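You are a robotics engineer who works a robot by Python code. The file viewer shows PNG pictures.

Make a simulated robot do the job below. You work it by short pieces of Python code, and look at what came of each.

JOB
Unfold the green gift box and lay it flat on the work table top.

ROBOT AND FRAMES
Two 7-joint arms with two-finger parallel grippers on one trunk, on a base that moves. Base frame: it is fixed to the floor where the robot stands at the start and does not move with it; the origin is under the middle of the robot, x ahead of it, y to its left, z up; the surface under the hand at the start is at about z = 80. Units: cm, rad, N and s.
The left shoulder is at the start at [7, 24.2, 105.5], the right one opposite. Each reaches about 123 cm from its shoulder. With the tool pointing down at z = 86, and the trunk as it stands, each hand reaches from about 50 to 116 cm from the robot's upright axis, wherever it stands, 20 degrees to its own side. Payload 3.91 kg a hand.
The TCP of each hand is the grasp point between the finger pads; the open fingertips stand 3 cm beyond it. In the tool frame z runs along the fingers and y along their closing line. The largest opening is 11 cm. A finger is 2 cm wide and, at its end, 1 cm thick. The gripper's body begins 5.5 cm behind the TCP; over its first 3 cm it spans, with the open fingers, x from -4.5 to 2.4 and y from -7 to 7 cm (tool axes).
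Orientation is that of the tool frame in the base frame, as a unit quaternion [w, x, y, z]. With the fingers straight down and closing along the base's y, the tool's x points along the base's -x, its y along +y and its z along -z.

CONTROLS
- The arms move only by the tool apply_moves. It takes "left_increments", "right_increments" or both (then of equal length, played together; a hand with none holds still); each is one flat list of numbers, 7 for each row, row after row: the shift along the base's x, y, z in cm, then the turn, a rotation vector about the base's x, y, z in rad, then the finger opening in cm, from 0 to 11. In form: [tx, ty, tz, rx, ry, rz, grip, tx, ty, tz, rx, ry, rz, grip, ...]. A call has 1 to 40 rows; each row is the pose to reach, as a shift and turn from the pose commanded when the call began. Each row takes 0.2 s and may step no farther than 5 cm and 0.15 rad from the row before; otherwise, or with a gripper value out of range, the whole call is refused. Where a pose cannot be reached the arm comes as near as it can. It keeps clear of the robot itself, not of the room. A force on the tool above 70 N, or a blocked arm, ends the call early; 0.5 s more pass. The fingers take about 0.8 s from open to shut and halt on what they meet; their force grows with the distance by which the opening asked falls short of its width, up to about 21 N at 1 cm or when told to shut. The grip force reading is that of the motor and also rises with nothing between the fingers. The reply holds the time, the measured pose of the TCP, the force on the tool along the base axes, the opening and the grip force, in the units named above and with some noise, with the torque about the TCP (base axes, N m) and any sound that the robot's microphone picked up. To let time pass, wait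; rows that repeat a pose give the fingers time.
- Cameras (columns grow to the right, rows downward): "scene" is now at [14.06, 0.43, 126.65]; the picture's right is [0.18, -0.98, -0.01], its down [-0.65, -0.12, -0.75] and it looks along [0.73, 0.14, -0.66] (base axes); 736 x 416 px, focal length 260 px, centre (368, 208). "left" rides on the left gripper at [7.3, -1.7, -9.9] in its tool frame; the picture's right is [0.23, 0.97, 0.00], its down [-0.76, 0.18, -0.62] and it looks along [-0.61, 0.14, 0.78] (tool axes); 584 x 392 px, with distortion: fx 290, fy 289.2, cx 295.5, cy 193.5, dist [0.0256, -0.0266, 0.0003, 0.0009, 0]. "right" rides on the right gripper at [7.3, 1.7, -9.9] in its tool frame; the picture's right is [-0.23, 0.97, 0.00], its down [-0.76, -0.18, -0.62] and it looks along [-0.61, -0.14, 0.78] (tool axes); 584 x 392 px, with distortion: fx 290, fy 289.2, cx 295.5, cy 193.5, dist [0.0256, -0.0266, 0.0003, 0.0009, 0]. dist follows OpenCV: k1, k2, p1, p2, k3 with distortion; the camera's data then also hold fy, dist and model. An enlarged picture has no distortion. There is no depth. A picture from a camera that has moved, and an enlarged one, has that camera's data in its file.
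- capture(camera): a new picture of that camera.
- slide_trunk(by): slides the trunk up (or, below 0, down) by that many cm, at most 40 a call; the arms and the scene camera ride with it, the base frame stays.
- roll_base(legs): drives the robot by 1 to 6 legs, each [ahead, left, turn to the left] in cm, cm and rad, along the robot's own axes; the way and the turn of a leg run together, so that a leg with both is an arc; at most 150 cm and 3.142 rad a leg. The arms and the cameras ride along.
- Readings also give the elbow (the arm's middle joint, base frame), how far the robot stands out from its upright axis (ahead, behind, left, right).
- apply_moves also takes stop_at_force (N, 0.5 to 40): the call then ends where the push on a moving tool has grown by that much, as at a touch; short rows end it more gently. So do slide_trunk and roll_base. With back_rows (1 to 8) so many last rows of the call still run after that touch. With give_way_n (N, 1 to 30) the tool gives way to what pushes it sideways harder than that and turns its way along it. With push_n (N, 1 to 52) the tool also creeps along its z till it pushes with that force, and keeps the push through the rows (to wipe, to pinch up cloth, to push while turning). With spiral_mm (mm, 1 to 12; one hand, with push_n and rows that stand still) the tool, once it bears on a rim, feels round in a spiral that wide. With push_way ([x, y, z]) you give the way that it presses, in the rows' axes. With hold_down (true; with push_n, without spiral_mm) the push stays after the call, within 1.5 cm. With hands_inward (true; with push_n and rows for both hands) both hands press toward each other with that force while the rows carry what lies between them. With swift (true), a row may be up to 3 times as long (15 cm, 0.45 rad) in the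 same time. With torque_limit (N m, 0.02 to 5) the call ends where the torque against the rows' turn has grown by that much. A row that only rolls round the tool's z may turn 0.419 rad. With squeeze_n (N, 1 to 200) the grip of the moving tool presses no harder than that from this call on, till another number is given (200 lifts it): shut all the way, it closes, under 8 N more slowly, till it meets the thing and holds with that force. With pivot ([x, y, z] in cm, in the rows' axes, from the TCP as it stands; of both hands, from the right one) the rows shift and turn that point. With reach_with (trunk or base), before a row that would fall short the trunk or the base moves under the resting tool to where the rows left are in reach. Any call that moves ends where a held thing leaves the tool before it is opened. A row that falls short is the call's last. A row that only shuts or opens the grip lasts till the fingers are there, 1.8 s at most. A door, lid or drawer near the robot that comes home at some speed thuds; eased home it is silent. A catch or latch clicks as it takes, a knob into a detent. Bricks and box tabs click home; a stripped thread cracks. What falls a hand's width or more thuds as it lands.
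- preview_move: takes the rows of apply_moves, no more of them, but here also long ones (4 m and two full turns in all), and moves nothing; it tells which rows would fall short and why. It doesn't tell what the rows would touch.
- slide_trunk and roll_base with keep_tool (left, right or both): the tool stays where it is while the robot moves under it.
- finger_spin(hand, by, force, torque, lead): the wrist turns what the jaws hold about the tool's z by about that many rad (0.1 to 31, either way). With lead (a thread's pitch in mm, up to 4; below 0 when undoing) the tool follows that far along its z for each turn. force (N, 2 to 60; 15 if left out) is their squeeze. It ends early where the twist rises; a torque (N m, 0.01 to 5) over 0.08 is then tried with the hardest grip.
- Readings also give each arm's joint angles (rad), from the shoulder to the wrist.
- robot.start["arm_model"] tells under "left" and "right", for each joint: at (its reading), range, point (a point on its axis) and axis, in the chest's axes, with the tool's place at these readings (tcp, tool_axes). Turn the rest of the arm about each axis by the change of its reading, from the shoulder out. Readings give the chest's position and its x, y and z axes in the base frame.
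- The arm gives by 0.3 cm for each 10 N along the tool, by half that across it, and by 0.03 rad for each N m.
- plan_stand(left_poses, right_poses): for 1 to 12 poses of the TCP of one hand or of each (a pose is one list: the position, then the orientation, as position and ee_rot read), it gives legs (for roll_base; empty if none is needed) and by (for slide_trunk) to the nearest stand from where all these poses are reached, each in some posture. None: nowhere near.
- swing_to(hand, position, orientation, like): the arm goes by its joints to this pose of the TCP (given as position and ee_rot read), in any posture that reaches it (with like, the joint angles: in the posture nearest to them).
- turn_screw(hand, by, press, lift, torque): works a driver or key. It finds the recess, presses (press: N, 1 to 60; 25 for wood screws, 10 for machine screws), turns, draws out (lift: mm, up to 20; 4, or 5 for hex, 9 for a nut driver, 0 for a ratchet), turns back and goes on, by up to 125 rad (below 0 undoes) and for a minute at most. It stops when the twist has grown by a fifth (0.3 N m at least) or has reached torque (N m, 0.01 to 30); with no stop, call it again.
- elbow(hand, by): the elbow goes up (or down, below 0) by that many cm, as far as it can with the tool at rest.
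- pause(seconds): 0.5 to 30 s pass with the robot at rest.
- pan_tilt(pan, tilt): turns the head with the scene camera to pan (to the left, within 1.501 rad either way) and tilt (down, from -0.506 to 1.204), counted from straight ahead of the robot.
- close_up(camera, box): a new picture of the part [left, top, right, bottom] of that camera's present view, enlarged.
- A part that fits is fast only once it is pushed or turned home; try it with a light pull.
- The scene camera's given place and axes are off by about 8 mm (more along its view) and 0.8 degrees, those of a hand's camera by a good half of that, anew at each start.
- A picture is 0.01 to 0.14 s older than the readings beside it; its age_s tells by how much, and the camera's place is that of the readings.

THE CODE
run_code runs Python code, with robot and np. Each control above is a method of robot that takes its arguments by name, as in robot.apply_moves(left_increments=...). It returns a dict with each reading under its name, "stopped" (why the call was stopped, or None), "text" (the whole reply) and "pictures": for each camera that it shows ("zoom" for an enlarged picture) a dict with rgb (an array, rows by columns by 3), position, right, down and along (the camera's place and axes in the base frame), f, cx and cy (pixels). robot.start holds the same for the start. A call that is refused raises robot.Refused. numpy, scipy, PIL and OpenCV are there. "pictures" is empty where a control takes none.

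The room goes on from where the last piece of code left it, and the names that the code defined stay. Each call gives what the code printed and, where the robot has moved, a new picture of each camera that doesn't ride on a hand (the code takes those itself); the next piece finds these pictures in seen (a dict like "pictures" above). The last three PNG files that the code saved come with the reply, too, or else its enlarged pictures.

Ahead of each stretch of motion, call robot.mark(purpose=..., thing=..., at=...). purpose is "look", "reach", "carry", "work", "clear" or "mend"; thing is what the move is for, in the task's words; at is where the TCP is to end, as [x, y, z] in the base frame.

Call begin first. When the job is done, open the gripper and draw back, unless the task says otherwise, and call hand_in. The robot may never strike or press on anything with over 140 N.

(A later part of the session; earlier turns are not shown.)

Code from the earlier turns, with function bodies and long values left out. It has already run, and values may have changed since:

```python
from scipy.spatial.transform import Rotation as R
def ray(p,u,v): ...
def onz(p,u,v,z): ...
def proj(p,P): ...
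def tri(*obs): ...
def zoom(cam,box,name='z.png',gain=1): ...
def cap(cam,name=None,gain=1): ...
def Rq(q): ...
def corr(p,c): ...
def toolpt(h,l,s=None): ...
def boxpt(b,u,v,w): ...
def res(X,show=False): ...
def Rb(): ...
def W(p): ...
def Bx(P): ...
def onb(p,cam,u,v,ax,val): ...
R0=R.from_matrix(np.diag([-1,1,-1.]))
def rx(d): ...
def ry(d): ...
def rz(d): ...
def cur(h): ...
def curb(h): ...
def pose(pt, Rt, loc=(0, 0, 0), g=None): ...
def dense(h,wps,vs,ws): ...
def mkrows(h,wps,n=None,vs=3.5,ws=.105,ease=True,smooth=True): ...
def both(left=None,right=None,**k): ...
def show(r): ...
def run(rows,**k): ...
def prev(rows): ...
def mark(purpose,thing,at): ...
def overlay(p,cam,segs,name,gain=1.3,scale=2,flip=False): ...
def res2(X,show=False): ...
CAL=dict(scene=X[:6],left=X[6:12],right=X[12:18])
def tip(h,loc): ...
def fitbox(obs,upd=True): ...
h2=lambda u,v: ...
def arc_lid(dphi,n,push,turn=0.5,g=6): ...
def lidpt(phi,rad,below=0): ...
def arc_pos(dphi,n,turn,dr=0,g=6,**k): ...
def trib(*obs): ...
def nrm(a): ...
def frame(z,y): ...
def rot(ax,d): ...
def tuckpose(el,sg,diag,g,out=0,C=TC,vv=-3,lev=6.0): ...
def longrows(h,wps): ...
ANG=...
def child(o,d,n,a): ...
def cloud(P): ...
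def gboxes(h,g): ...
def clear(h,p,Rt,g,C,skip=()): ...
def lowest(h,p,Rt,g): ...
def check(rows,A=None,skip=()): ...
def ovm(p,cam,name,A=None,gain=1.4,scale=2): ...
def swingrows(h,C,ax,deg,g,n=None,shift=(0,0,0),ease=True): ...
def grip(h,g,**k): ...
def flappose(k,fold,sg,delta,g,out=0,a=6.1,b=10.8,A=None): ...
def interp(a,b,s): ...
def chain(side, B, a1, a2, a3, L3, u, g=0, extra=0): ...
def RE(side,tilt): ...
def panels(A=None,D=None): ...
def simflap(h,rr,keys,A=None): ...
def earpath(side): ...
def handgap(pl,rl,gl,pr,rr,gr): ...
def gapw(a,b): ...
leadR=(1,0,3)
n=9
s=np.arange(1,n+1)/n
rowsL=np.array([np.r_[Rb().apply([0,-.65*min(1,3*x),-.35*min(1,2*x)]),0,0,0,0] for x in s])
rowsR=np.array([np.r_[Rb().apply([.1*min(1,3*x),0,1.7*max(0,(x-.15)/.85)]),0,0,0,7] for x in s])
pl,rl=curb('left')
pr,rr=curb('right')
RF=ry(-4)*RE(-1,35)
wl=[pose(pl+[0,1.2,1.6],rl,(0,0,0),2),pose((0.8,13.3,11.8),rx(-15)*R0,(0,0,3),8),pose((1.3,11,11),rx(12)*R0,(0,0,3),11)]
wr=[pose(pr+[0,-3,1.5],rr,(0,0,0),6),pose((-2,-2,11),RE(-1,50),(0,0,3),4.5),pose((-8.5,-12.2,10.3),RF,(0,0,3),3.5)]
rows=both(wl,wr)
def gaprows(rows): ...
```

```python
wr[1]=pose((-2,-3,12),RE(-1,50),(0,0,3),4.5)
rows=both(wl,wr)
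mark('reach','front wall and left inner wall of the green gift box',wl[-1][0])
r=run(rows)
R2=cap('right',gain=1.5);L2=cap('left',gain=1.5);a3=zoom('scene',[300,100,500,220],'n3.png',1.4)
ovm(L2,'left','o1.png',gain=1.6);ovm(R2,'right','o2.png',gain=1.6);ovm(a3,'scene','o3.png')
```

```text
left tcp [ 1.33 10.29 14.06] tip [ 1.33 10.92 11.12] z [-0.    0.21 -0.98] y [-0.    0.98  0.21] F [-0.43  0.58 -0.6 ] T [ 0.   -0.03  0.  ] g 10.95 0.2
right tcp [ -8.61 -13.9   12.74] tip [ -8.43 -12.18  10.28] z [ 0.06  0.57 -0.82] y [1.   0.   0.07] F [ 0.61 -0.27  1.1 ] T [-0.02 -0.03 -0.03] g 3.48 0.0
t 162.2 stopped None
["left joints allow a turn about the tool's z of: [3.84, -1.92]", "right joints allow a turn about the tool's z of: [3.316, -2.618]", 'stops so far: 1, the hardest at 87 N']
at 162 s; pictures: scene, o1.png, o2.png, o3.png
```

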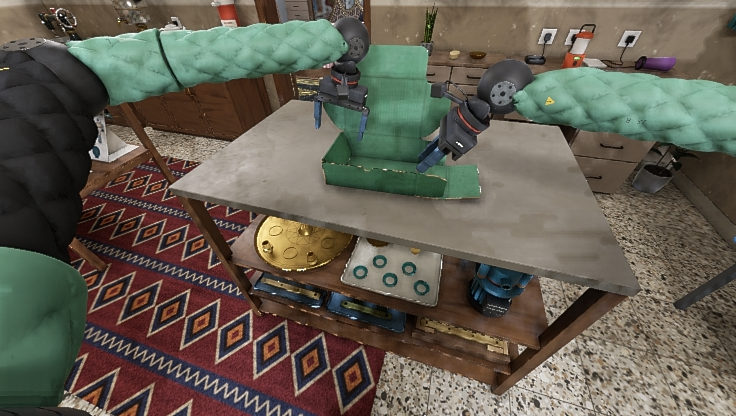

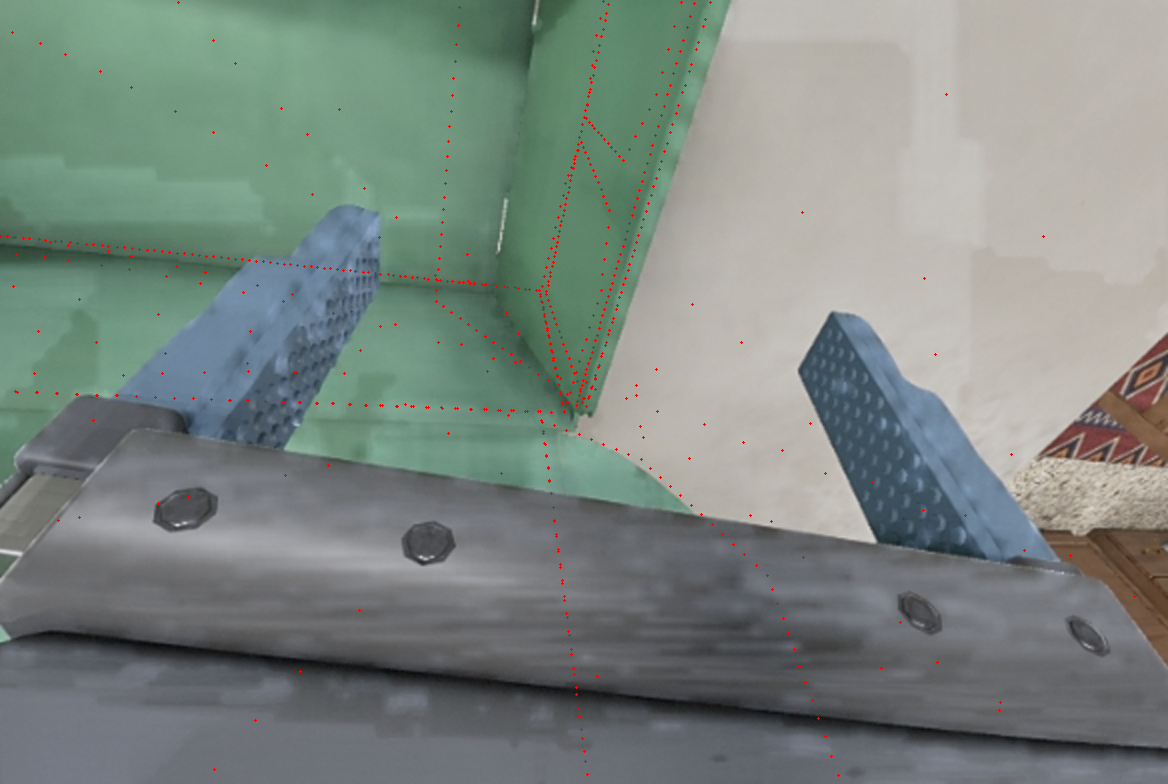

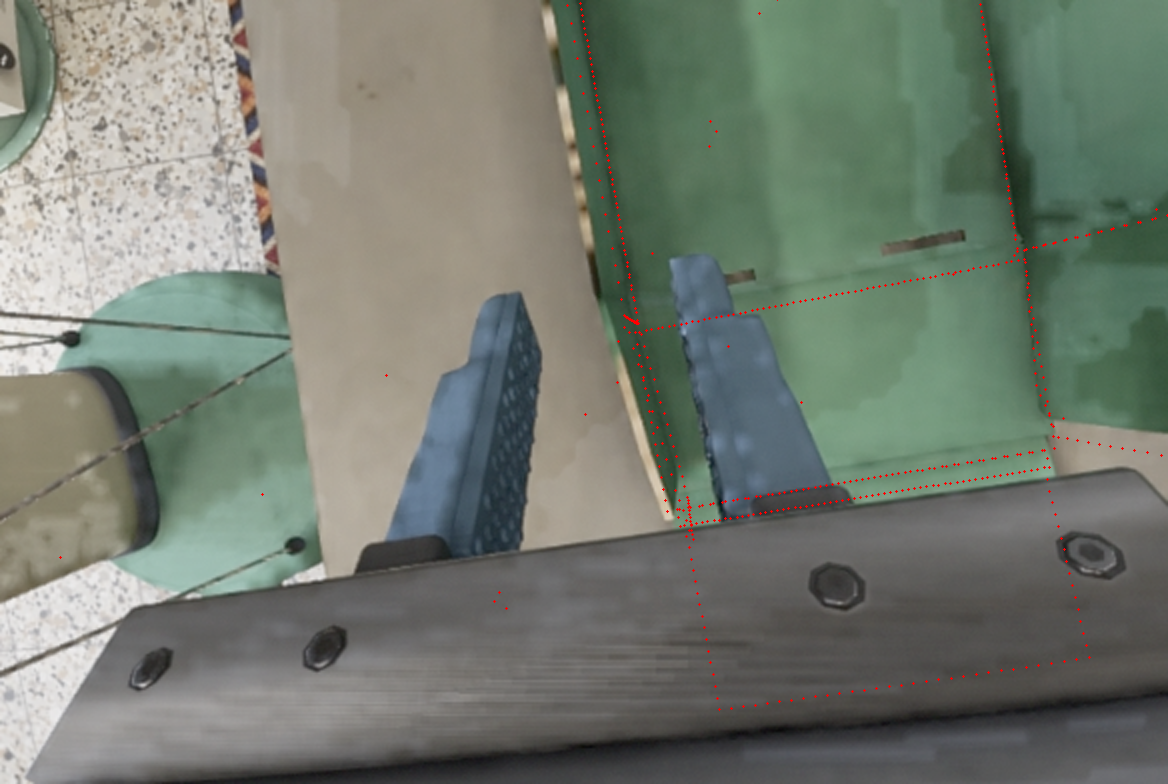

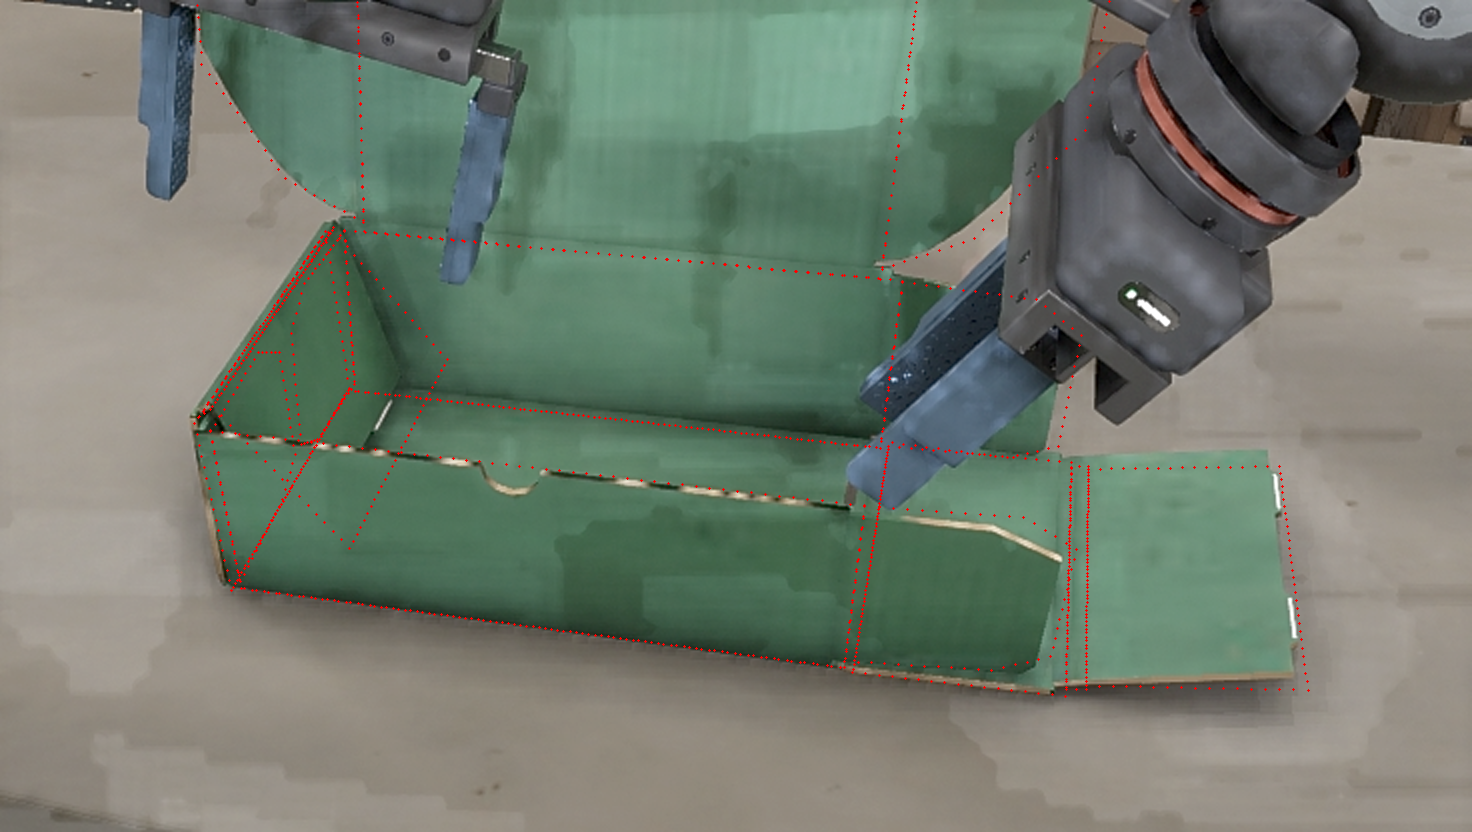

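```python
slots=[(R2,'right',(5.95,-11.6,.27),h2(965,236)),(R2,'right',(2.7,-11.6,.27),h2(882,250))]
for uv in ((965,236),(882,250),(755,275)): print('slot',onb(R2,'right',*h2(*uv),2,.27))
fitbox([(a3,'scene',(-7.9,12.5,0),h2(222,586)),(a3,'scene',(-7.9,-12.4,.15),h2(838,665)),(a3,'scene',(-7.9,-20.1,.2),h2(1053,691)),(a3,'scene',(7.9,-20.1,.3),h2(1059,455))])
print('outer top',trib((L2,'left',*h2(594,414)),(a3,'scene',*h2(326,222))),onb(a3,'scene',*h2(191,415),0,-7.9))
print('edge',trib((L2,'left',*h2(497,290)),(a3,'scene',*h2(401,376))),trib((L2,'left',*h2(499,252)),(a3,'scene',*h2(390,402))))
print('inner crease',onb(a3,'scene',*h2(207,408),0,-7.5))
print('front top',onb(R2,'right',*h2(598,298),2,7.9),onb(R2,'right',*h2(547,2),2,7.9),onb(R2,'right',*h2(670,518),2,6.5))
print('right edge',onb(a3,'scene',*h2(1294,677),0,-7.3),onb(a3,'scene',*h2(1267,450),0,7.3))
q=zoom('scene',[312,150,340,176],'n1.png',1.6)
```

```text
slot [  5.73 -11.07   0.27]
slot [  2.49 -10.99   0.27]
slot [ -2.62 -11.     0.27]
box [76.6  11.62] -0.0462 res [-0.11 -0.03  0.48 -0.11 -0.32 -0.04 -0.05  0.25]
outer top (array([ 7.53, 12.39,  8.34]), array([0.15, 0.15])) [-7.9  12.58  7.98]
edge (array([6.91, 9.31, 1.4 ]), array([0.18, 0.18])) (array([5.27, 9.29, 1.04]), array([0.09, 0.09]))
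inner crease [-7.5  12.08  8.1 ]
front top [ -9.23 -11.88   7.9 ] [-9.13 -3.47  7.9 ] [ -8.3  -19.07   6.5 ]
right edge [ -7.3  -28.27   1.79] [  7.3  -28.2    2.06]
at 162 s; pictures: n1.png
```

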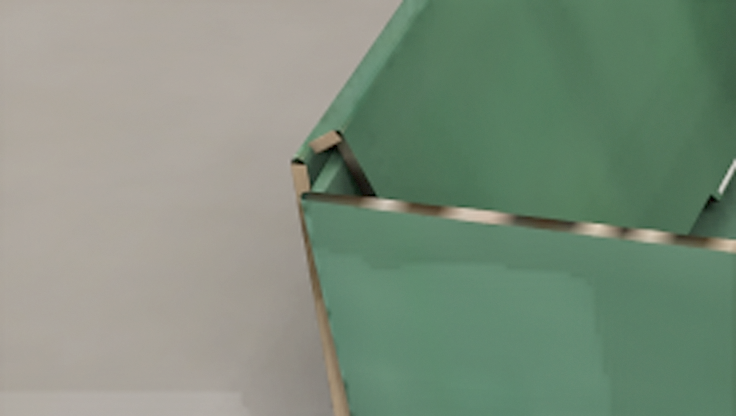

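```python
fitbox([(R2,'right',(5.75,-11.6,.27),h2(965,236)),(R2,'right',(2.55,-11.6,.27),h2(882,250)),(R2,'right',(-2.55,-11.6,.27),h2(755,275)),(a3,'scene',(-7.9,12.45,0.15),h2(222,586)),(a3,'scene',(-7.9,-20.1,.3),h2(1053,691)),(L2,'left',(7.9,12.6,7.95),h2(594,414))])
ft=[onb(R2,'right',*h2(598,298),2,7.85),onb(R2,'right',*h2(547,2),2,7.85)];print('front top',ft)
print('outer',onb(L2,'left',*h2(594,414),2,7.95),onb(L2,'left',*h2(732,2),2,7.95),'inner crease',onb(L2,'left',*h2(700,2),2,8.3))
lean=np.degrees(np.arcsin((-np.mean([p[0] for p in ft])-7.7)/7.75));print(lean)
ANG.update(front=90-lean,back=83,oL=89,rL=55,iL=106)
RF=ry(-lean)*RE(-1,35)
uF=-7.7-3.9*np.tan(np.radians(lean))
wr=[pose((uF,-7.8,4.0),RF,(0,0,3),2.5)]
wl=[pose((0.8,12.6,10.0),rx(-8)*R0,(0,0,3),5),pose((0.3,12.0,7.15),rx(-22)*R0,(0,0,3),2.8)]
rows=both(wl,wr,vs=2.2);check(rows);gaprows(rows);_=prev(rows)
```

```text
box [76.36 11.76] -0.0568 res [-0.09 -0.06  0.42  0.4   0.39 -0.34 -0.93 -0.29 -1.21  0.73 -0.53 -0.79]
front top [array([ -8.86, -12.1 ,   7.85]), array([-8.84, -3.67,  7.85])]
outer [ 7.98 12.67  7.95] [-5.28 12.65  7.95] inner crease [-5.12 11.74  8.3 ]
8.527416408475883
left 8 rows; clearance [5.19, 4.88, 4.07, 3.18, 2.59, 1.84, 1.21, 0.79] (0.79, 'oL', 'finger') lowest (6.23, 'finger')
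right 8 rows; clearance [1.75, 1.23, 1.04, 1.05, 1.09, 1.14, 1.19, 0.93] (0.93, 'eFR', 'body') lowest (3.09, 'finger')
hand gap [13.47, 14.54, 15.61, 16.19, 16.17, 16.04, 15.96, 15.91]
every row is in reach
at 162 s; pictures: scene
```

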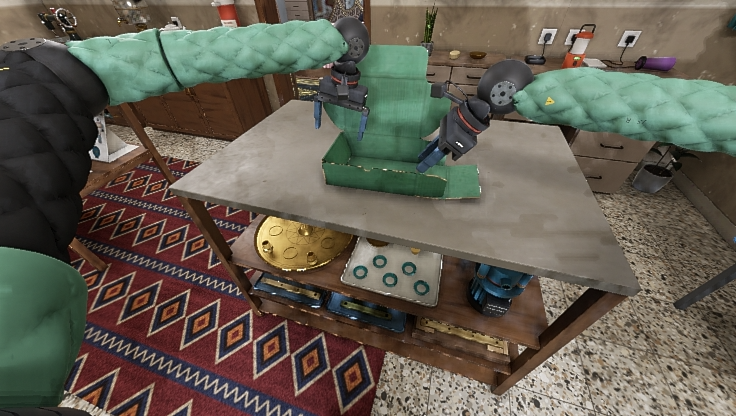

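```python
wl[-1]=pose((0.3,12.06,7.15),rx(-22)*R0,(0,0,3),2.8)
rows=both(wl,wr,vs=2.2)
mark('reach','front wall and left rim of the green gift box',wl[-1][0])
r=run(rows)
r=grip(['left','right'],0,squeeze_n=21)
rows={'left':swingrows('left',[0,12.25,7.45],[1,0,0],-26,0,n=8)}
mark('work','twist the left rim so that the inner wall stands out',cur('left')[0]+rows['left'][-1,:3])
r=run(rows,stop_at_force=15)
q=zoom('scene',[305,135,360,190],'n1.png',1.6);L2=cap('left',gain=1.5)
```

```text
left tcp [ 0.22 13.18  9.96] tip [ 0.23 12.05  7.18] z [ 0.   -0.38 -0.93] y [ 0.    0.93 -0.38] F [-0.39 -0.22 -0.1 ] T [-0.03 -0.   -0.01] g 2.79 0.0
right tcp [-8.68 -9.35  6.31] tip [-8.34 -7.62  3.88] z [ 0.11  0.58 -0.81] y [0.99 0.   0.14] F [ 0.35 -0.88 -0.1 ] T [ 0.04  0.02 -0.01] g 2.46 0.0
t 164.5 stopped None
["left joints allow a turn about the tool's z of: [3.665, -2.269]", "right joints allow a turn about the tool's z of: [3.142, -2.793]", 'stops so far: 1, the hardest at 87 N']
left tcp [ 0.39 13.1   9.93] tip [ 0.41 11.97  7.15] z [ 0.01 -0.38 -0.93] y [ 0.    0.93 -0.38] F [-1.08 -5.67  2.9 ] T [-0.08  0.03  0.02] g 1.13 21.0
right tcp [-8.69 -9.48  6.33] tip [-8.36 -7.74  3.9 ] z [ 0.11  0.58 -0.81] y [ 0.99 -0.    0.14] F [3.6  3.61 1.  ] T [-0.02  0.32  0.04] g 0.31 21.1
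t 165.2 stopped None
["left joints allow a turn about the tool's z of: [3.665, -2.269]", "right joints allow a turn about the tool's z of: [3.142, -2.793]", 'stops so far: 1, the hardest at 87 N']
left tcp [ 0.3  14.21  9.58] tip [ 0.31 11.98  7.57] z [ 0.01 -0.74 -0.67] y [ 0.    0.67 -0.74] F [ 1.75 -2.6   6.6 ] T [0.05 0.15 0.02] g 1.32 21.3
right tcp [-8.8  -9.39  6.37] tip [-8.45 -7.65  3.95] z [ 0.12  0.58 -0.81] y [0.99 0.   0.14] F [-0.18  3.19  0.  ] T [-0.06 -0.04  0.12] g 0.3 21.1
t 167.3 stopped None
["left joints allow a turn about the tool's z of: [3.665, -2.967]", 'stops so far: 1, the hardest at 87 N']
at 167 s; pictures: scene, n1.png, left.png
```

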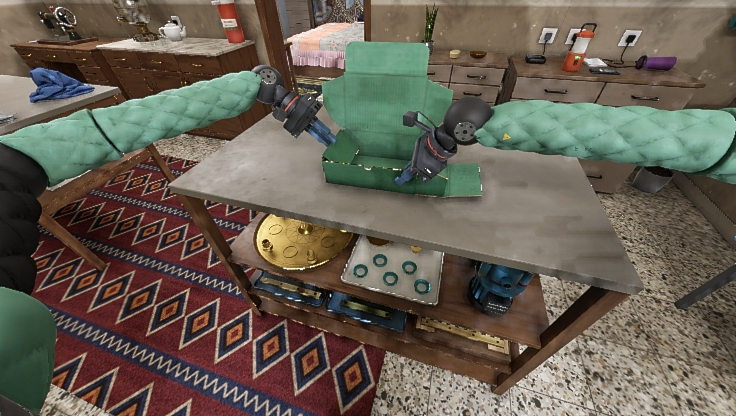

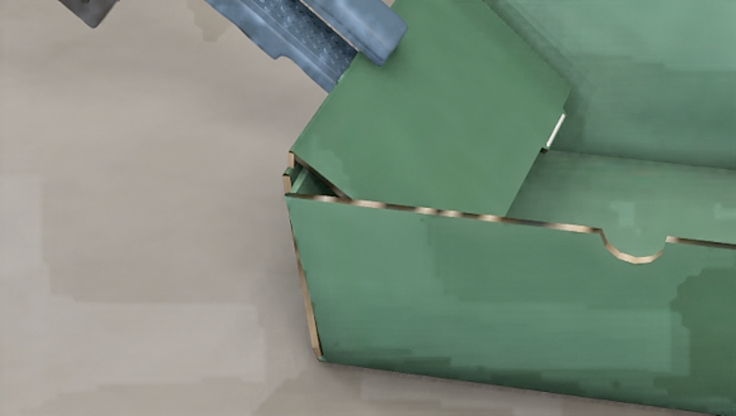

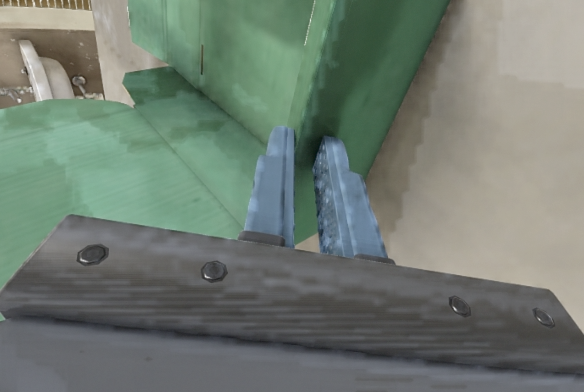

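```python
ANG.update(oL=86,rL=15,iL=108)
pl,rl=curb('left')
wl=[pose(pl+[0,.2,.25],rl,(0,0,0),4.5),pose((0.8,13.3,12),rx(-25)*R0,(0,0,3),8.5),pose((1.3,10.5,11.5),rx(14)*R0,(0,0,3),11)]
rows={'left':mkrows('left',wl)};check(rows)
mark('reach','free edge of the left inner wall',wl[-1][0])
r=run(rows)
L2=cap('left',gain=1.5);a3=zoom('scene',[300,100,500,220],'n3.png',1.4)
ovm(L2,'left','o1.png',gain=1.6);ovm(a3,'scene','o3.png')
```

```text
left 15 rows; clearance [0.0, 0.59, 1.26, 1.89, 2.68, 3.77, 4.73, 5.22, 5.49, 5.53, 5.42, 5.33, 5.26, 5.19, 5.07] (0.0, 'oL', 'finger') lowest (5.51, 'finger')
left tcp [ 1.27  9.85 13.96] tip [ 1.25 10.57 11.04] z [-0.01  0.24 -0.97] y [-0.    0.97  0.24] F [ 0.19  0.11 -0.3 ] T [-0.02  0.01 -0.02] g 10.8 0.0
right tcp [-8.82 -9.42  6.33] tip [-8.46 -7.69  3.9 ] z [ 0.12  0.58 -0.81] y [ 0.99 -0.    0.14] F [0.58 0.43 0.4 ] T [ 0.04 -0.13  0.02] g 0.3 21.1
t 170.9 stopped None
["left joints allow a turn about the tool's z of: [3.84, -2.094]", 'stops so far: 1, the hardest at 87 N']
at 171 s; pictures: scene, n3.png, o1.png, o3.png
```

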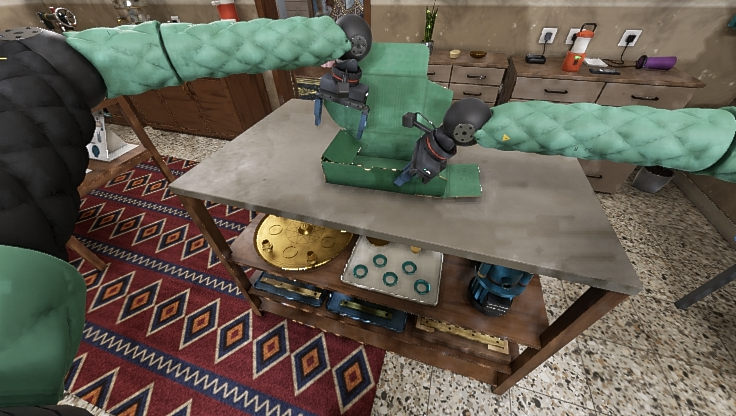

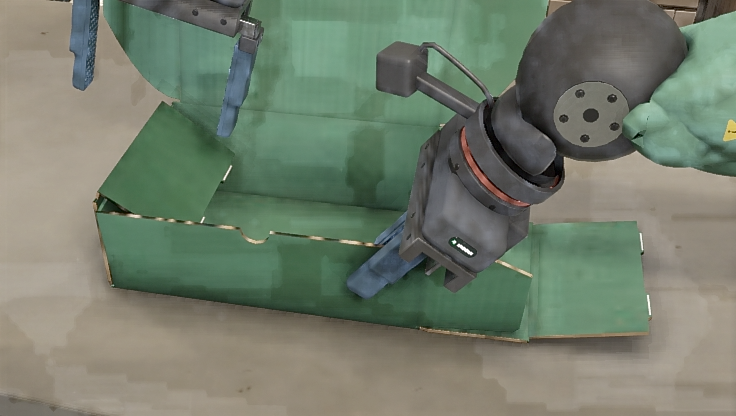

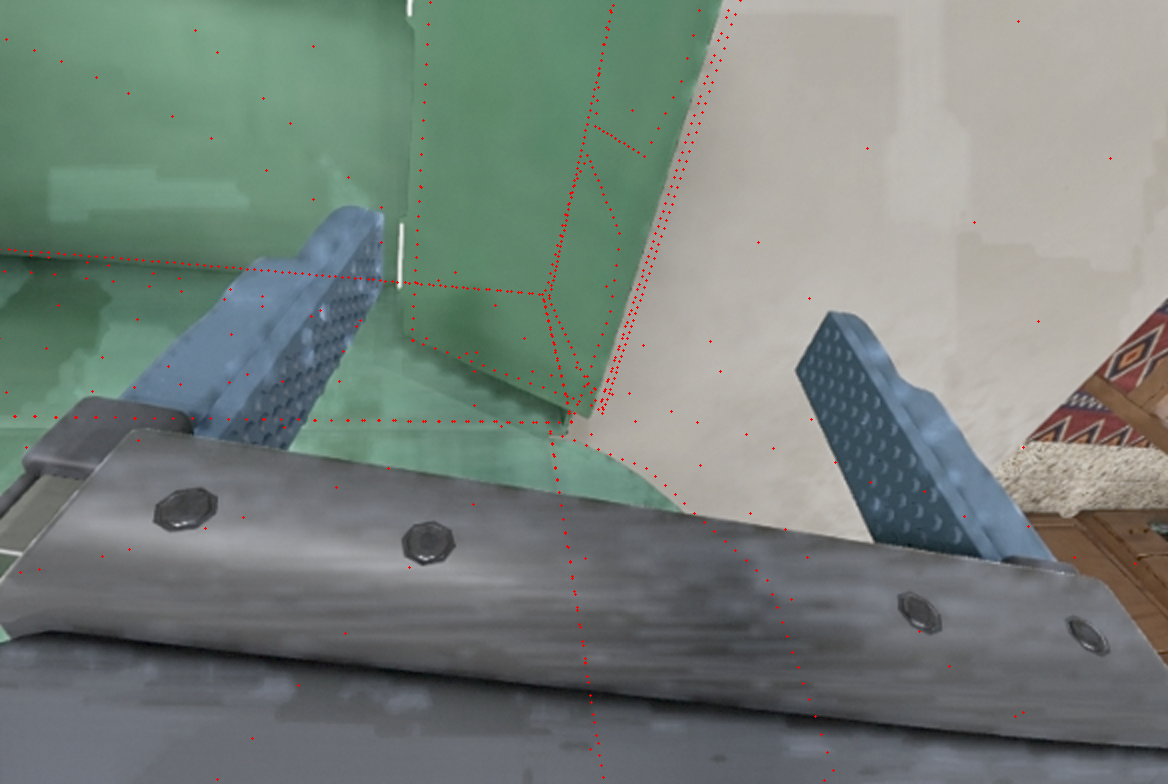

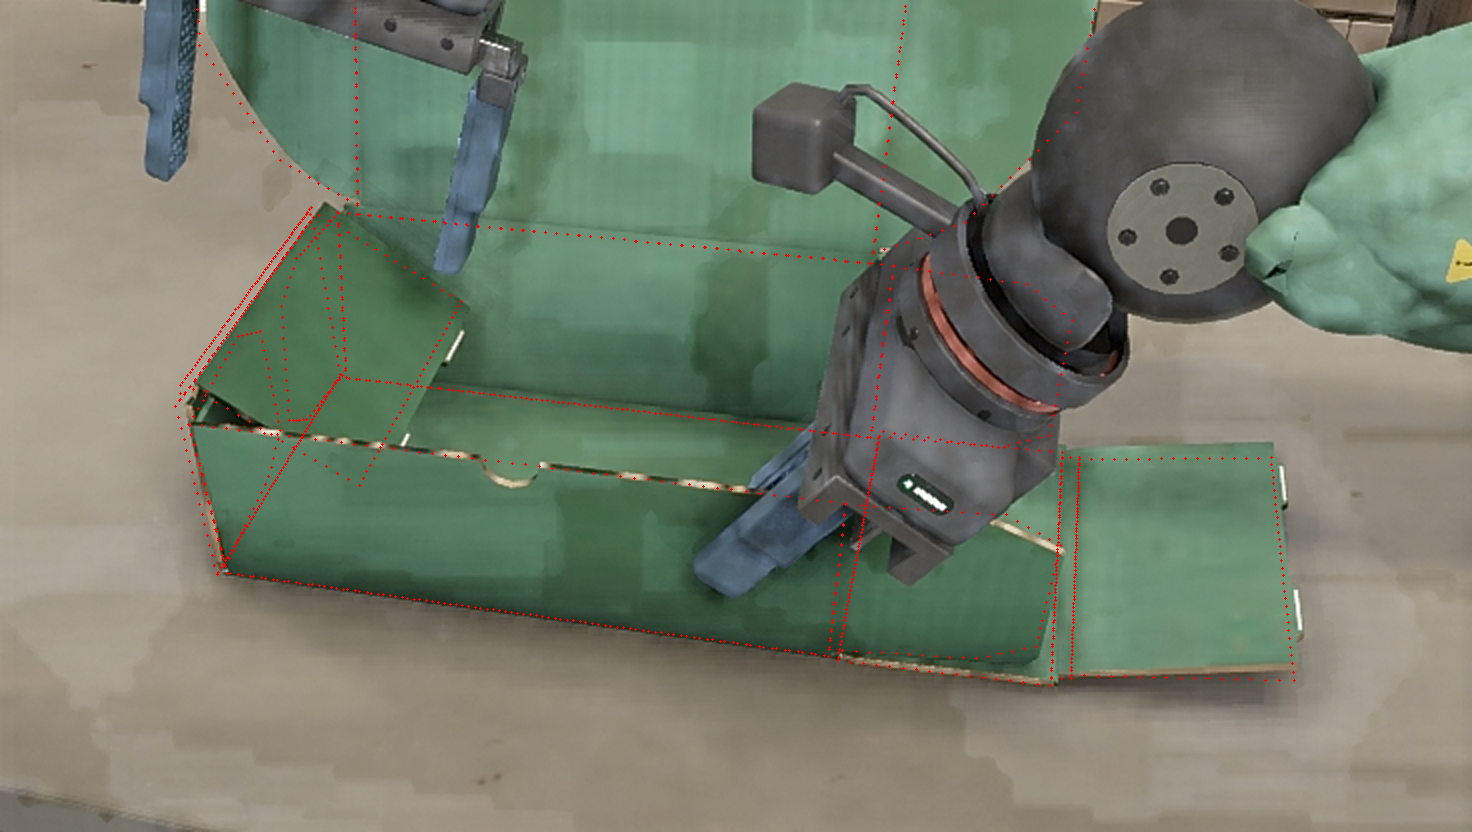

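```python
e_,_e=trib((L2,'left',*h2(404,338)),(a3,'scene',*h2(469,307)));print('edge',e_,_e)
print('tab',trib((L2,'left',*h2(398,288)),(a3,'scene',*h2(463,332))))
print('crease',trib((L2,'left',*h2(590,417)),(a3,'scene',*h2(324,203))))
ANG.update(oL=88,rL=12,iL=110)
RHL=rx(35)*R0;edgeL=(0,-5.55,-0.1)
ev,ez=e_[1]-.1,e_[2]-.1
wl=[pose((0.3,ev-1.6,ez+4),rx(30)*R0,edgeL,11),pose((0.3,ev-1.7,ez+.3),RHL,edgeL,11),pose((0.3,ev-.25,ez-.1),RHL,edgeL,11)]
rows={'left':mkrows('left',wl,vs=1.8)};check(rows,skip=('base',));rows['right']=np.zeros((len(rows['left']),7));gaprows(rows);del rows['right'];_=prev(rows)
pr,rr=curb('right')
for v,z in ((5.45,7.6),(6.1,9)):
    a=pose((.3,v,z),RHL,edgeL,11);print(handgap(Bx(a[0]),RHL,11,pr,rr,0))
```

```text
edge [7.55 5.93 4.48] [0.02 0.02]
tab (array([5.44, 5.64, 4.45]), array([0.04, 0.04]))
crease (array([ 7.47, 12.23,  8.78]), array([0.05, 0.05]))
left 8 rows; clearance [4.08, 3.24, 2.16, 0.92, 0.49, 1.33, 1.44, 0.59] (0.49, 'iL', 'finger') lowest (1.17, 'finger')
hand gap [8.5, 7.43, 6.33, 4.69, 3.32, 2.42, 2.22, 2.69]
every row is in reach
(3.91, 'left hand', 'cam')
(5.08, 'left hand', 'cam')
at 171 s; pictures: scene
```

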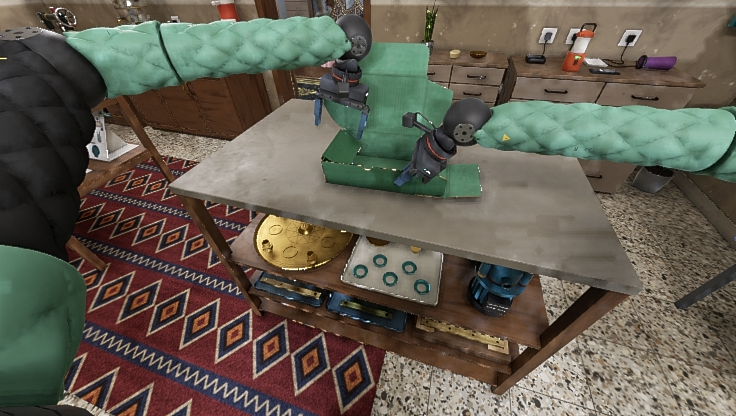

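```python
RHL=rx(30)*R0
wl=[pose((0.3,ev-2.1,ez+4),rx(25)*R0,edgeL,11),pose((0.3,ev-1.9,ez+.3),RHL,edgeL,11),pose((0.3,ev-.2,ez-.1),RHL,edgeL,11)]
rows={'left':mkrows('left',wl,vs=1.8)};check(rows,skip=('base',));rows['right']=np.zeros((len(rows['left']),7));gaprows(rows);del rows['right']
mark('reach','free edge of the left inner wall',wl[-1][0])
r=run(rows)
print(tip('left',edgeL))
path=[(5.75,4.75,30),(5.3,6.2,30),(5.1,7.7,31),(5.6,9.2,32),(7.2,10.7,34),(9.3,12.2,36),(11.3,13.6,38)]
w=[pose((0.3,v,z),rx(t)*R0,edgeL,11) for v,z,t in path]
mark('work','lift the left inner wall',w[-1][0])
r=run({'left':mkrows('left',w,vs=.8,ease=False)},stop_at_force=8)
print(tip('left',edgeL))
L2=cap('left',gain=1.6);a3=zoom('scene',[280,80,500,220],'n3.png',1.4)
```

```text
left 7 rows; clearance [3.79, 2.64, 1.24, 1.1, 1.69, 1.55, 0.53] (0.53, 'iL', 'finger2') lowest (1.1, 'finger')
hand gap [8.17, 6.81, 5.36, 4.16, 3.18, 3.05, 3.93]
left tcp [ 0.23 10.44  7.14] tip [ 0.24 11.93  4.54] z [ 0.    0.5  -0.87] y [0.   0.87 0.5 ] F [-0.76 -0.74  1.1 ] T [-0.    0.01 -0.01] g 10.8 0.1
right tcp [-8.81 -9.46  6.34] tip [-8.46 -7.73  3.91] z [ 0.12  0.58 -0.81] y [0.99 0.   0.14] F [-0.34  0.68  0.2 ] T [-0.13 -0.1   0.03] g 0.3 20.9
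t 172.9 stopped None
["left joints allow a turn about the tool's z of: [4.014, -1.92]", 'stops so far: 1, the hardest at 87 N']
[0.22 5.58 4.46]
left tcp [ 0.44 15.66 16.99] tip [ 0.44 17.5  14.62] z [ 0.    0.62 -0.79] y [0.01 0.79 0.62] F [-0.09 -0.21  0.1 ] T [-0.01 -0.    0.01] g 10.81 0.1
right tcp [-8.8  -9.45  6.36] tip [-8.45 -7.72  3.93] z [ 0.12  0.58 -0.81] y [0.99 0.   0.14] F [-0.04  0.7   1.6 ] T [ 0.01 -0.13  0.04] g 0.3 21.1
t 178.3 stopped None
["left joints allow a turn about the tool's z of: [3.84, -2.094]", 'stops so far: 1, the hardest at 87 N']
[ 0.4  11.22 13.65]
at 178 s; pictures: scene, left.png, n3.png
```

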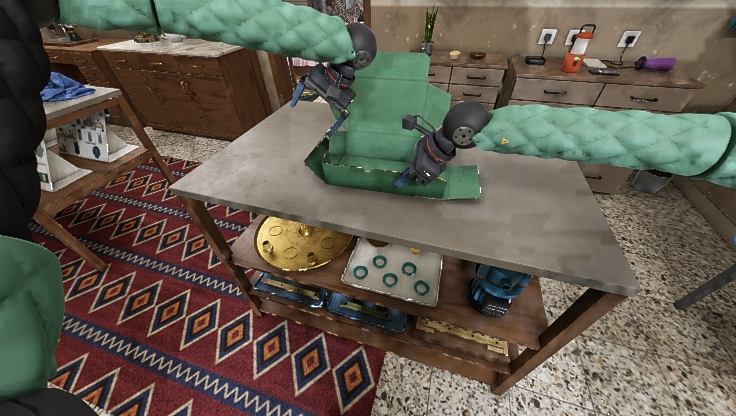

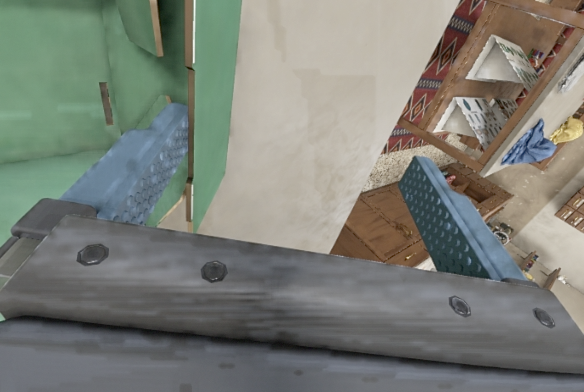

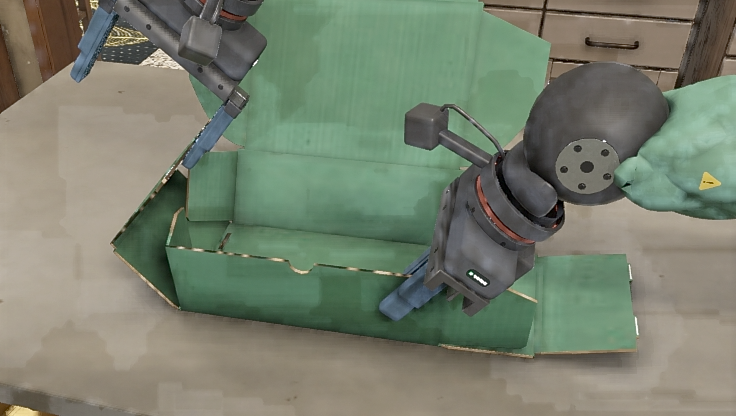

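```python
f=zoom('scene',[295,110,365,195],'n1.png',1.6);g=zoom('left',[130,60,260,250],'n2.png',1.6)
print(onb(L2,'left',193,236,0,7.45),onb(L2,'left',226,172,0,7.5))
print(onb(a3,'scene',112,245,0,-7.5),onb(a3,'scene',180,310,0,-7.9))
print(tip('left',(0,-5.45,3)))
```

```text
[ 7.45 13.18 11.94] [ 7.5  18.06  6.7 ]
[-7.5  17.79  6.35] [-7.9  11.92  0.26]
[ 0.41 13.2  11.27]
at 178 s; pictures: n1.png, n2.png
```

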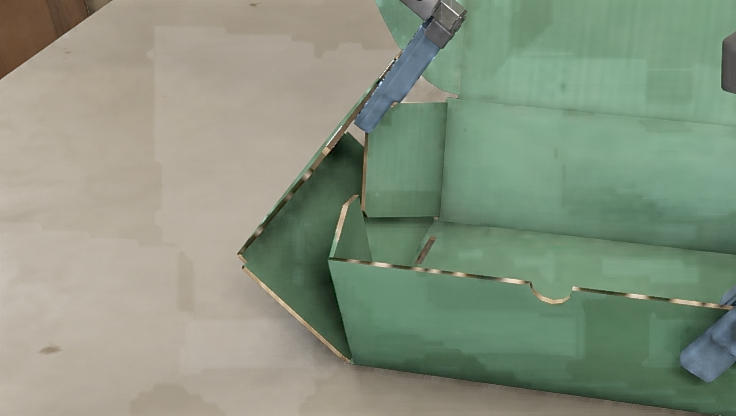

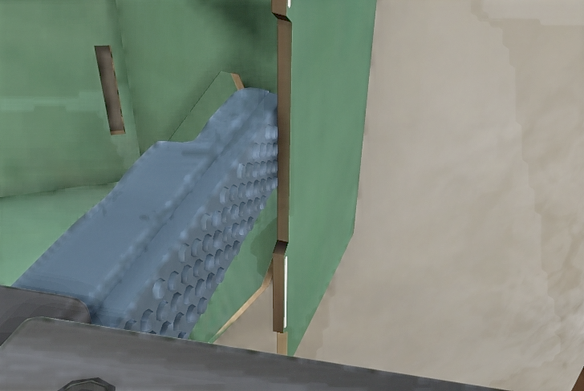

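```python
padL=(0,-5.45,3)
w=[pose((0.1,12.6,10.7),rx(40)*R0,padL,11),pose((-1.0,12.55,9.7),rx(44)*R0,padL,11)]
mark('reach','grip the left inner wall',w[-1][0])
r=run({'left':mkrows('left',w,vs=.6,ease=False)},stop_at_force=6)
L2=cap('left',gain=1.6);f=zoom('scene',[295,110,365,195],'n1.png',1.6);g=zoom('left',[130,60,260,250],'n2.png',1.6)
print(tip('left',padL))
```

```text
left tcp [-0.98 14.48 15.54] tip [-1.   16.56 13.37] z [-0.01  0.69 -0.72] y [0.   0.72 0.69] F [-0.04  0.7   0.1 ] T [ 0.01 -0.03 -0.02] g 10.79 0.1
right tcp [-8.8  -9.45  6.34] tip [-8.45 -7.72  3.91] z [ 0.12  0.58 -0.81] y [0.99 0.   0.15] F [ 0.31 -0.18  0.4 ] T [ 0.09 -0.12 -0.03] g 0.3 21.1
t 180.0 stopped None
["left joints allow a turn about the tool's z of: [3.84, -1.92]", 'stops so far: 1, the hardest at 87 N']
[-1.   12.63  9.6 ]
at 180 s; pictures: scene, left.png, n1.png, n2.png
```

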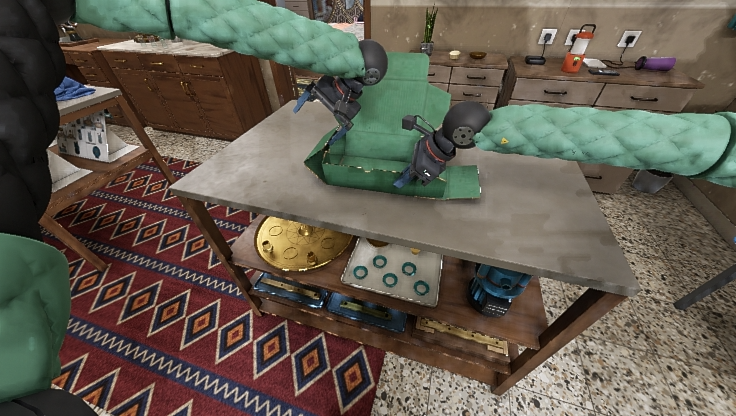

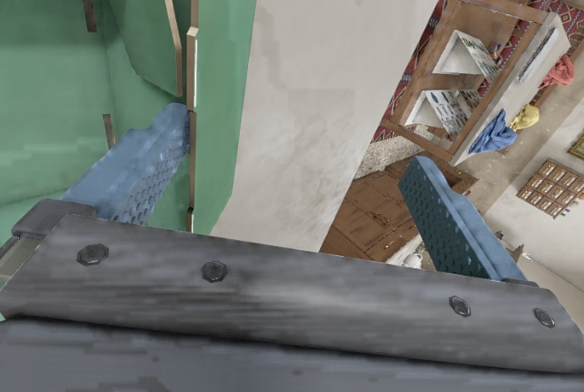

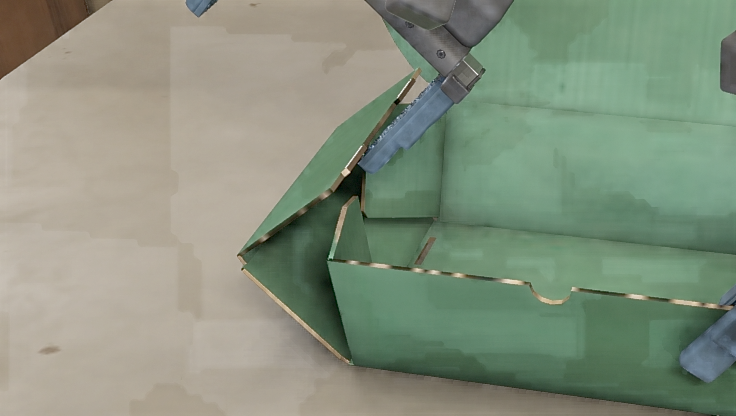

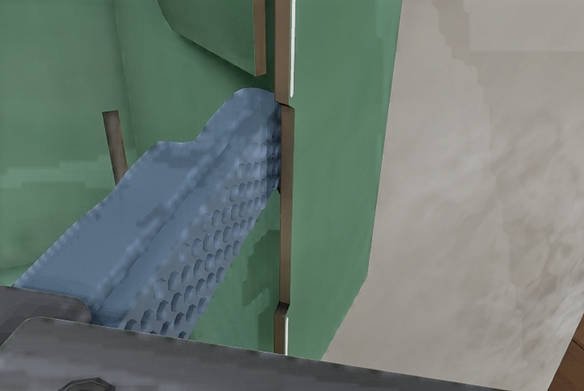

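```python
pts=[onb(f,'scene',*uv,0,u) for uv,u in (((334,191),-7.4),((240,256),-7.45),((243,267),-7.9),((351,363),-7.9))]
for p in pts: print(p)
for a,b in zip(pts[:-1],pts[1:]): d=a-b;print(np.hypot(d[1],d[2]),np.degrees(np.arctan2(d[2],d[1])))
print(onb(g,'left',367,276,0,7.45),onb(g,'left',282,307,0,2.5),onb(g,'left',288,106,0,-2.5))
```

```text
[-7.4  11.58 11.08]
[-7.45 17.78  6.38]
[-7.9  17.48  6.  ]
[-7.9  11.95  0.32]
7.779669253756404 142.85260895972664
0.49075995667148903 51.57320507405044
7.925298146378375 45.77490572298652
[ 7.45 18.04  6.6 ] [ 2.5  11.87 11.23] [-2.5  12.23 10.7 ]
at 180 s; pictures: none, as the robot has not moved
```

```python
RG=rx(51)*R0
p0,r0=curb('left');t0=tip('left',padL);t1=np.array([0,13.62,9.5])
rows=[]
for s in np.arange(1,9)/8:
    g=11+(0.3-11)*s;Rt=interp(r0,RG,min(1,2*s))
    t=t0+min(1,2*s)*(t1-t0)+np.array([0,.08,.1])*s
    p=t-Rt.apply([0,-g/2-.03,3])
    rows.append(np.r_[Rb().apply(p-p0),Rb().apply((Rt*r0.inv()).as_rotvec()),g])
rows.append(rows[-1].copy());rows[-1][6]=0
rows=np.array(rows);gaprows({'left':rows,'right':np.zeros((len(rows),7))})
mark('reach','grip the left inner wall',cur('left')[0]+rows[-1,:3])
r=run({'left':rows},squeeze_n=21)
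L2=cap('left',gain=1.6);f=zoom('scene',[295,110,365,195],'n1.png',1.6)
```

```text
hand gap [5.57, 4.42, 3.42, 2.73, 2.46, 2.19, 1.96, 1.87, 1.87]
left tcp [-0.11 11.52 11.61] tip [-0.13 13.86  9.73] z [-0.01  0.78 -0.63] y [-0.01  0.63  0.78] F [ 0.74 -0.66  0.1 ] T [-0.06  0.01  0.  ] g 0.18 21.0
right tcp [-8.73 -9.43  6.41] tip [-8.38 -7.69  3.99] z [ 0.12  0.58 -0.81] y [0.99 0.   0.14] F [-0.12  0.29  1.1 ] T [ 0.08 -0.15  0.13] g 0.3 20.6
t 183.3 stopped None
["left joints allow a turn about the tool's z of: [4.014, -1.92]", 'stops so far: 1, the hardest at 87 N']
at 183 s; pictures: scene, left.png, n1.png
```

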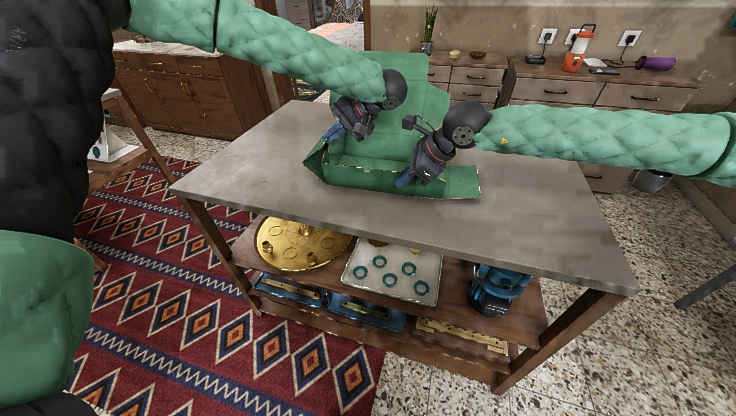

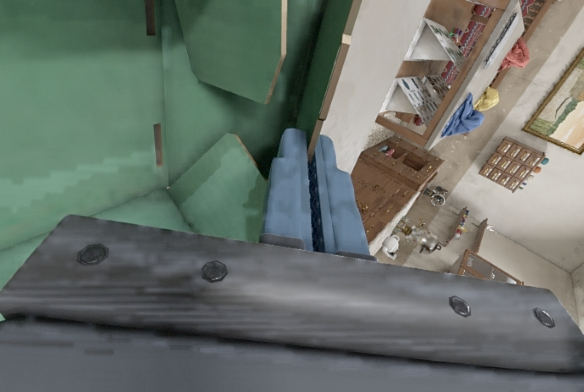

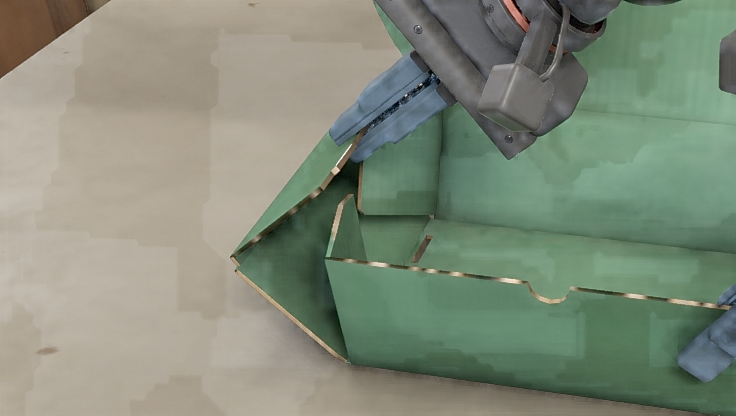

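```python
pl,rl=curb('left')
def intool(p,cam,u,v,h):
    o,d=ray(corr(p,CAL[cam]),u,v);pp,rr_=cur(h);o=rr_.inv().apply(o-pp);d=rr_.inv().apply(d);return o-d*o[1]/d[1]
g=zoom('left',[270,0,400,170],'n2.png',1.6)
pts=[onb(f,'scene',*uv,0,u) for uv,u in (((323,189),-7.4),((233,258),-7.45),((237,269),-7.9),((348,362),-7.9))]
for p in pts: print(p,rl.inv().apply(p+[0,.3,0]-pl))
print(onb(L2,'left',324,122,0,-2.5),onb(L2,'left',347,40,0,-5.6), rl.inv().apply(onb(L2,'left',324,122,0,-2.5)-pl))
```

```text
[-7.4  12.04 11.16] [7.28 0.21 0.96]
[-7.45 18.1   6.24] [7.29 0.17 8.76]
[-7.9  17.73  5.87] [ 7.74 -0.35  8.72]
[-7.9  12.01  0.41] [ 7.79 -8.19  7.67]
[-2.5  12.6  11.26] [-5.6 11.9 11.5] [2.38 0.42 1.07]
at 183 s; pictures: n2.png
```

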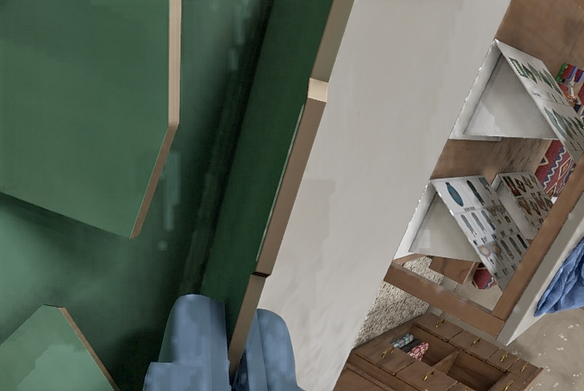

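```python
L3L=8.62;BL0=(12.4,.22);uL=pl[0]
print(Bx(chain(1,BL0,45,55,141,L3L,uL)[0]),pl)
A0=np.array([45,55,141.]);A1=np.array([47,47,47.]);A2=np.array([52,31,10.])
w=[chain(1,BL0,*(A0*(1-s)+s*A1),L3L,uL,extra=.1*s) for s in np.linspace(0,1,7)[1:]]+[chain(1,BL0,*(A1*(1-s)+s*A2),L3L,uL,extra=.12) for s in (.33,.67,1)]
rows={'left':mkrows('left',w,ws=.105)};check(rows,A=dict(oL=52,rL=-21,iL=-21,back=68),skip=('oL','rL','iL'));_=prev(rows)
```

```text
[-0.11 11.5  11.61] [-0.11 11.52 11.61]
left 27 rows; clearance [2.17, 2.52, 2.89, 3.29, 3.72, 4.19, 4.62, 5.06, 5.55, 6.03, 6.48, 6.97, 7.47, 7.94, 8.38, 8.81, 9.21, 9.59, 9.92, 10.21, 10.44, 10.64, 10.8, 10.92, 11.03, 11.12, 11.19] (2.17, 'eFL', 'finger') lowest (2.18, 'body')
every row is in reach
at 183 s; pictures: scene
```

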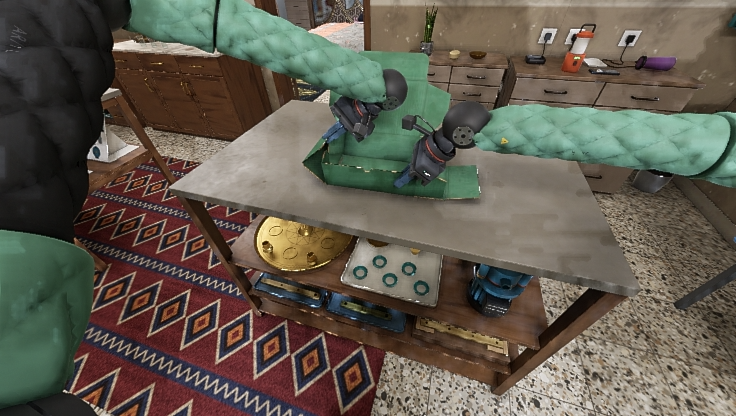

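```python
mark('work','unroll the left side wall',w[-1][0])
r=run(rows)
print(r['left_elbow'],r['left_joint angles'])
a3=zoom('scene',[230,80,500,230],'n3.png',1.4);f=zoom('scene',[255,125,355,195],'n1.png',1.5);L2=cap('left',gain=1.6)
```

```text
left tcp [-0.16 26.27  8.19] tip [-0.13 23.31  7.68] z [ 0.01 -0.99 -0.17] y [ 0.    0.17 -0.99] F [-0.73  0.56 -0.3 ] T [ 0.05  0.14 -0.17] g 0.18 20.6
right tcp [-8.81 -9.39  6.35] tip [-8.45 -7.67  3.92] z [ 0.12  0.57 -0.81] y [ 0.99 -0.    0.15] F [ 0.67 -1.16 -1.1 ] T [-0.18 -0.05  0.05] g 0.3 20.9
t 189.8 stopped None
["left joints allow a turn about the tool's z of: [3.491, -2.967]", 'stops so far: 1, the hardest at 87 N']
[31.4, 71.98, 96.42] [1.227, 1.148, -1.344, 1.534, 2.862, -1.236, -0.044]
at 190 s; pictures: scene, n3.png, n1.png, left.png
```

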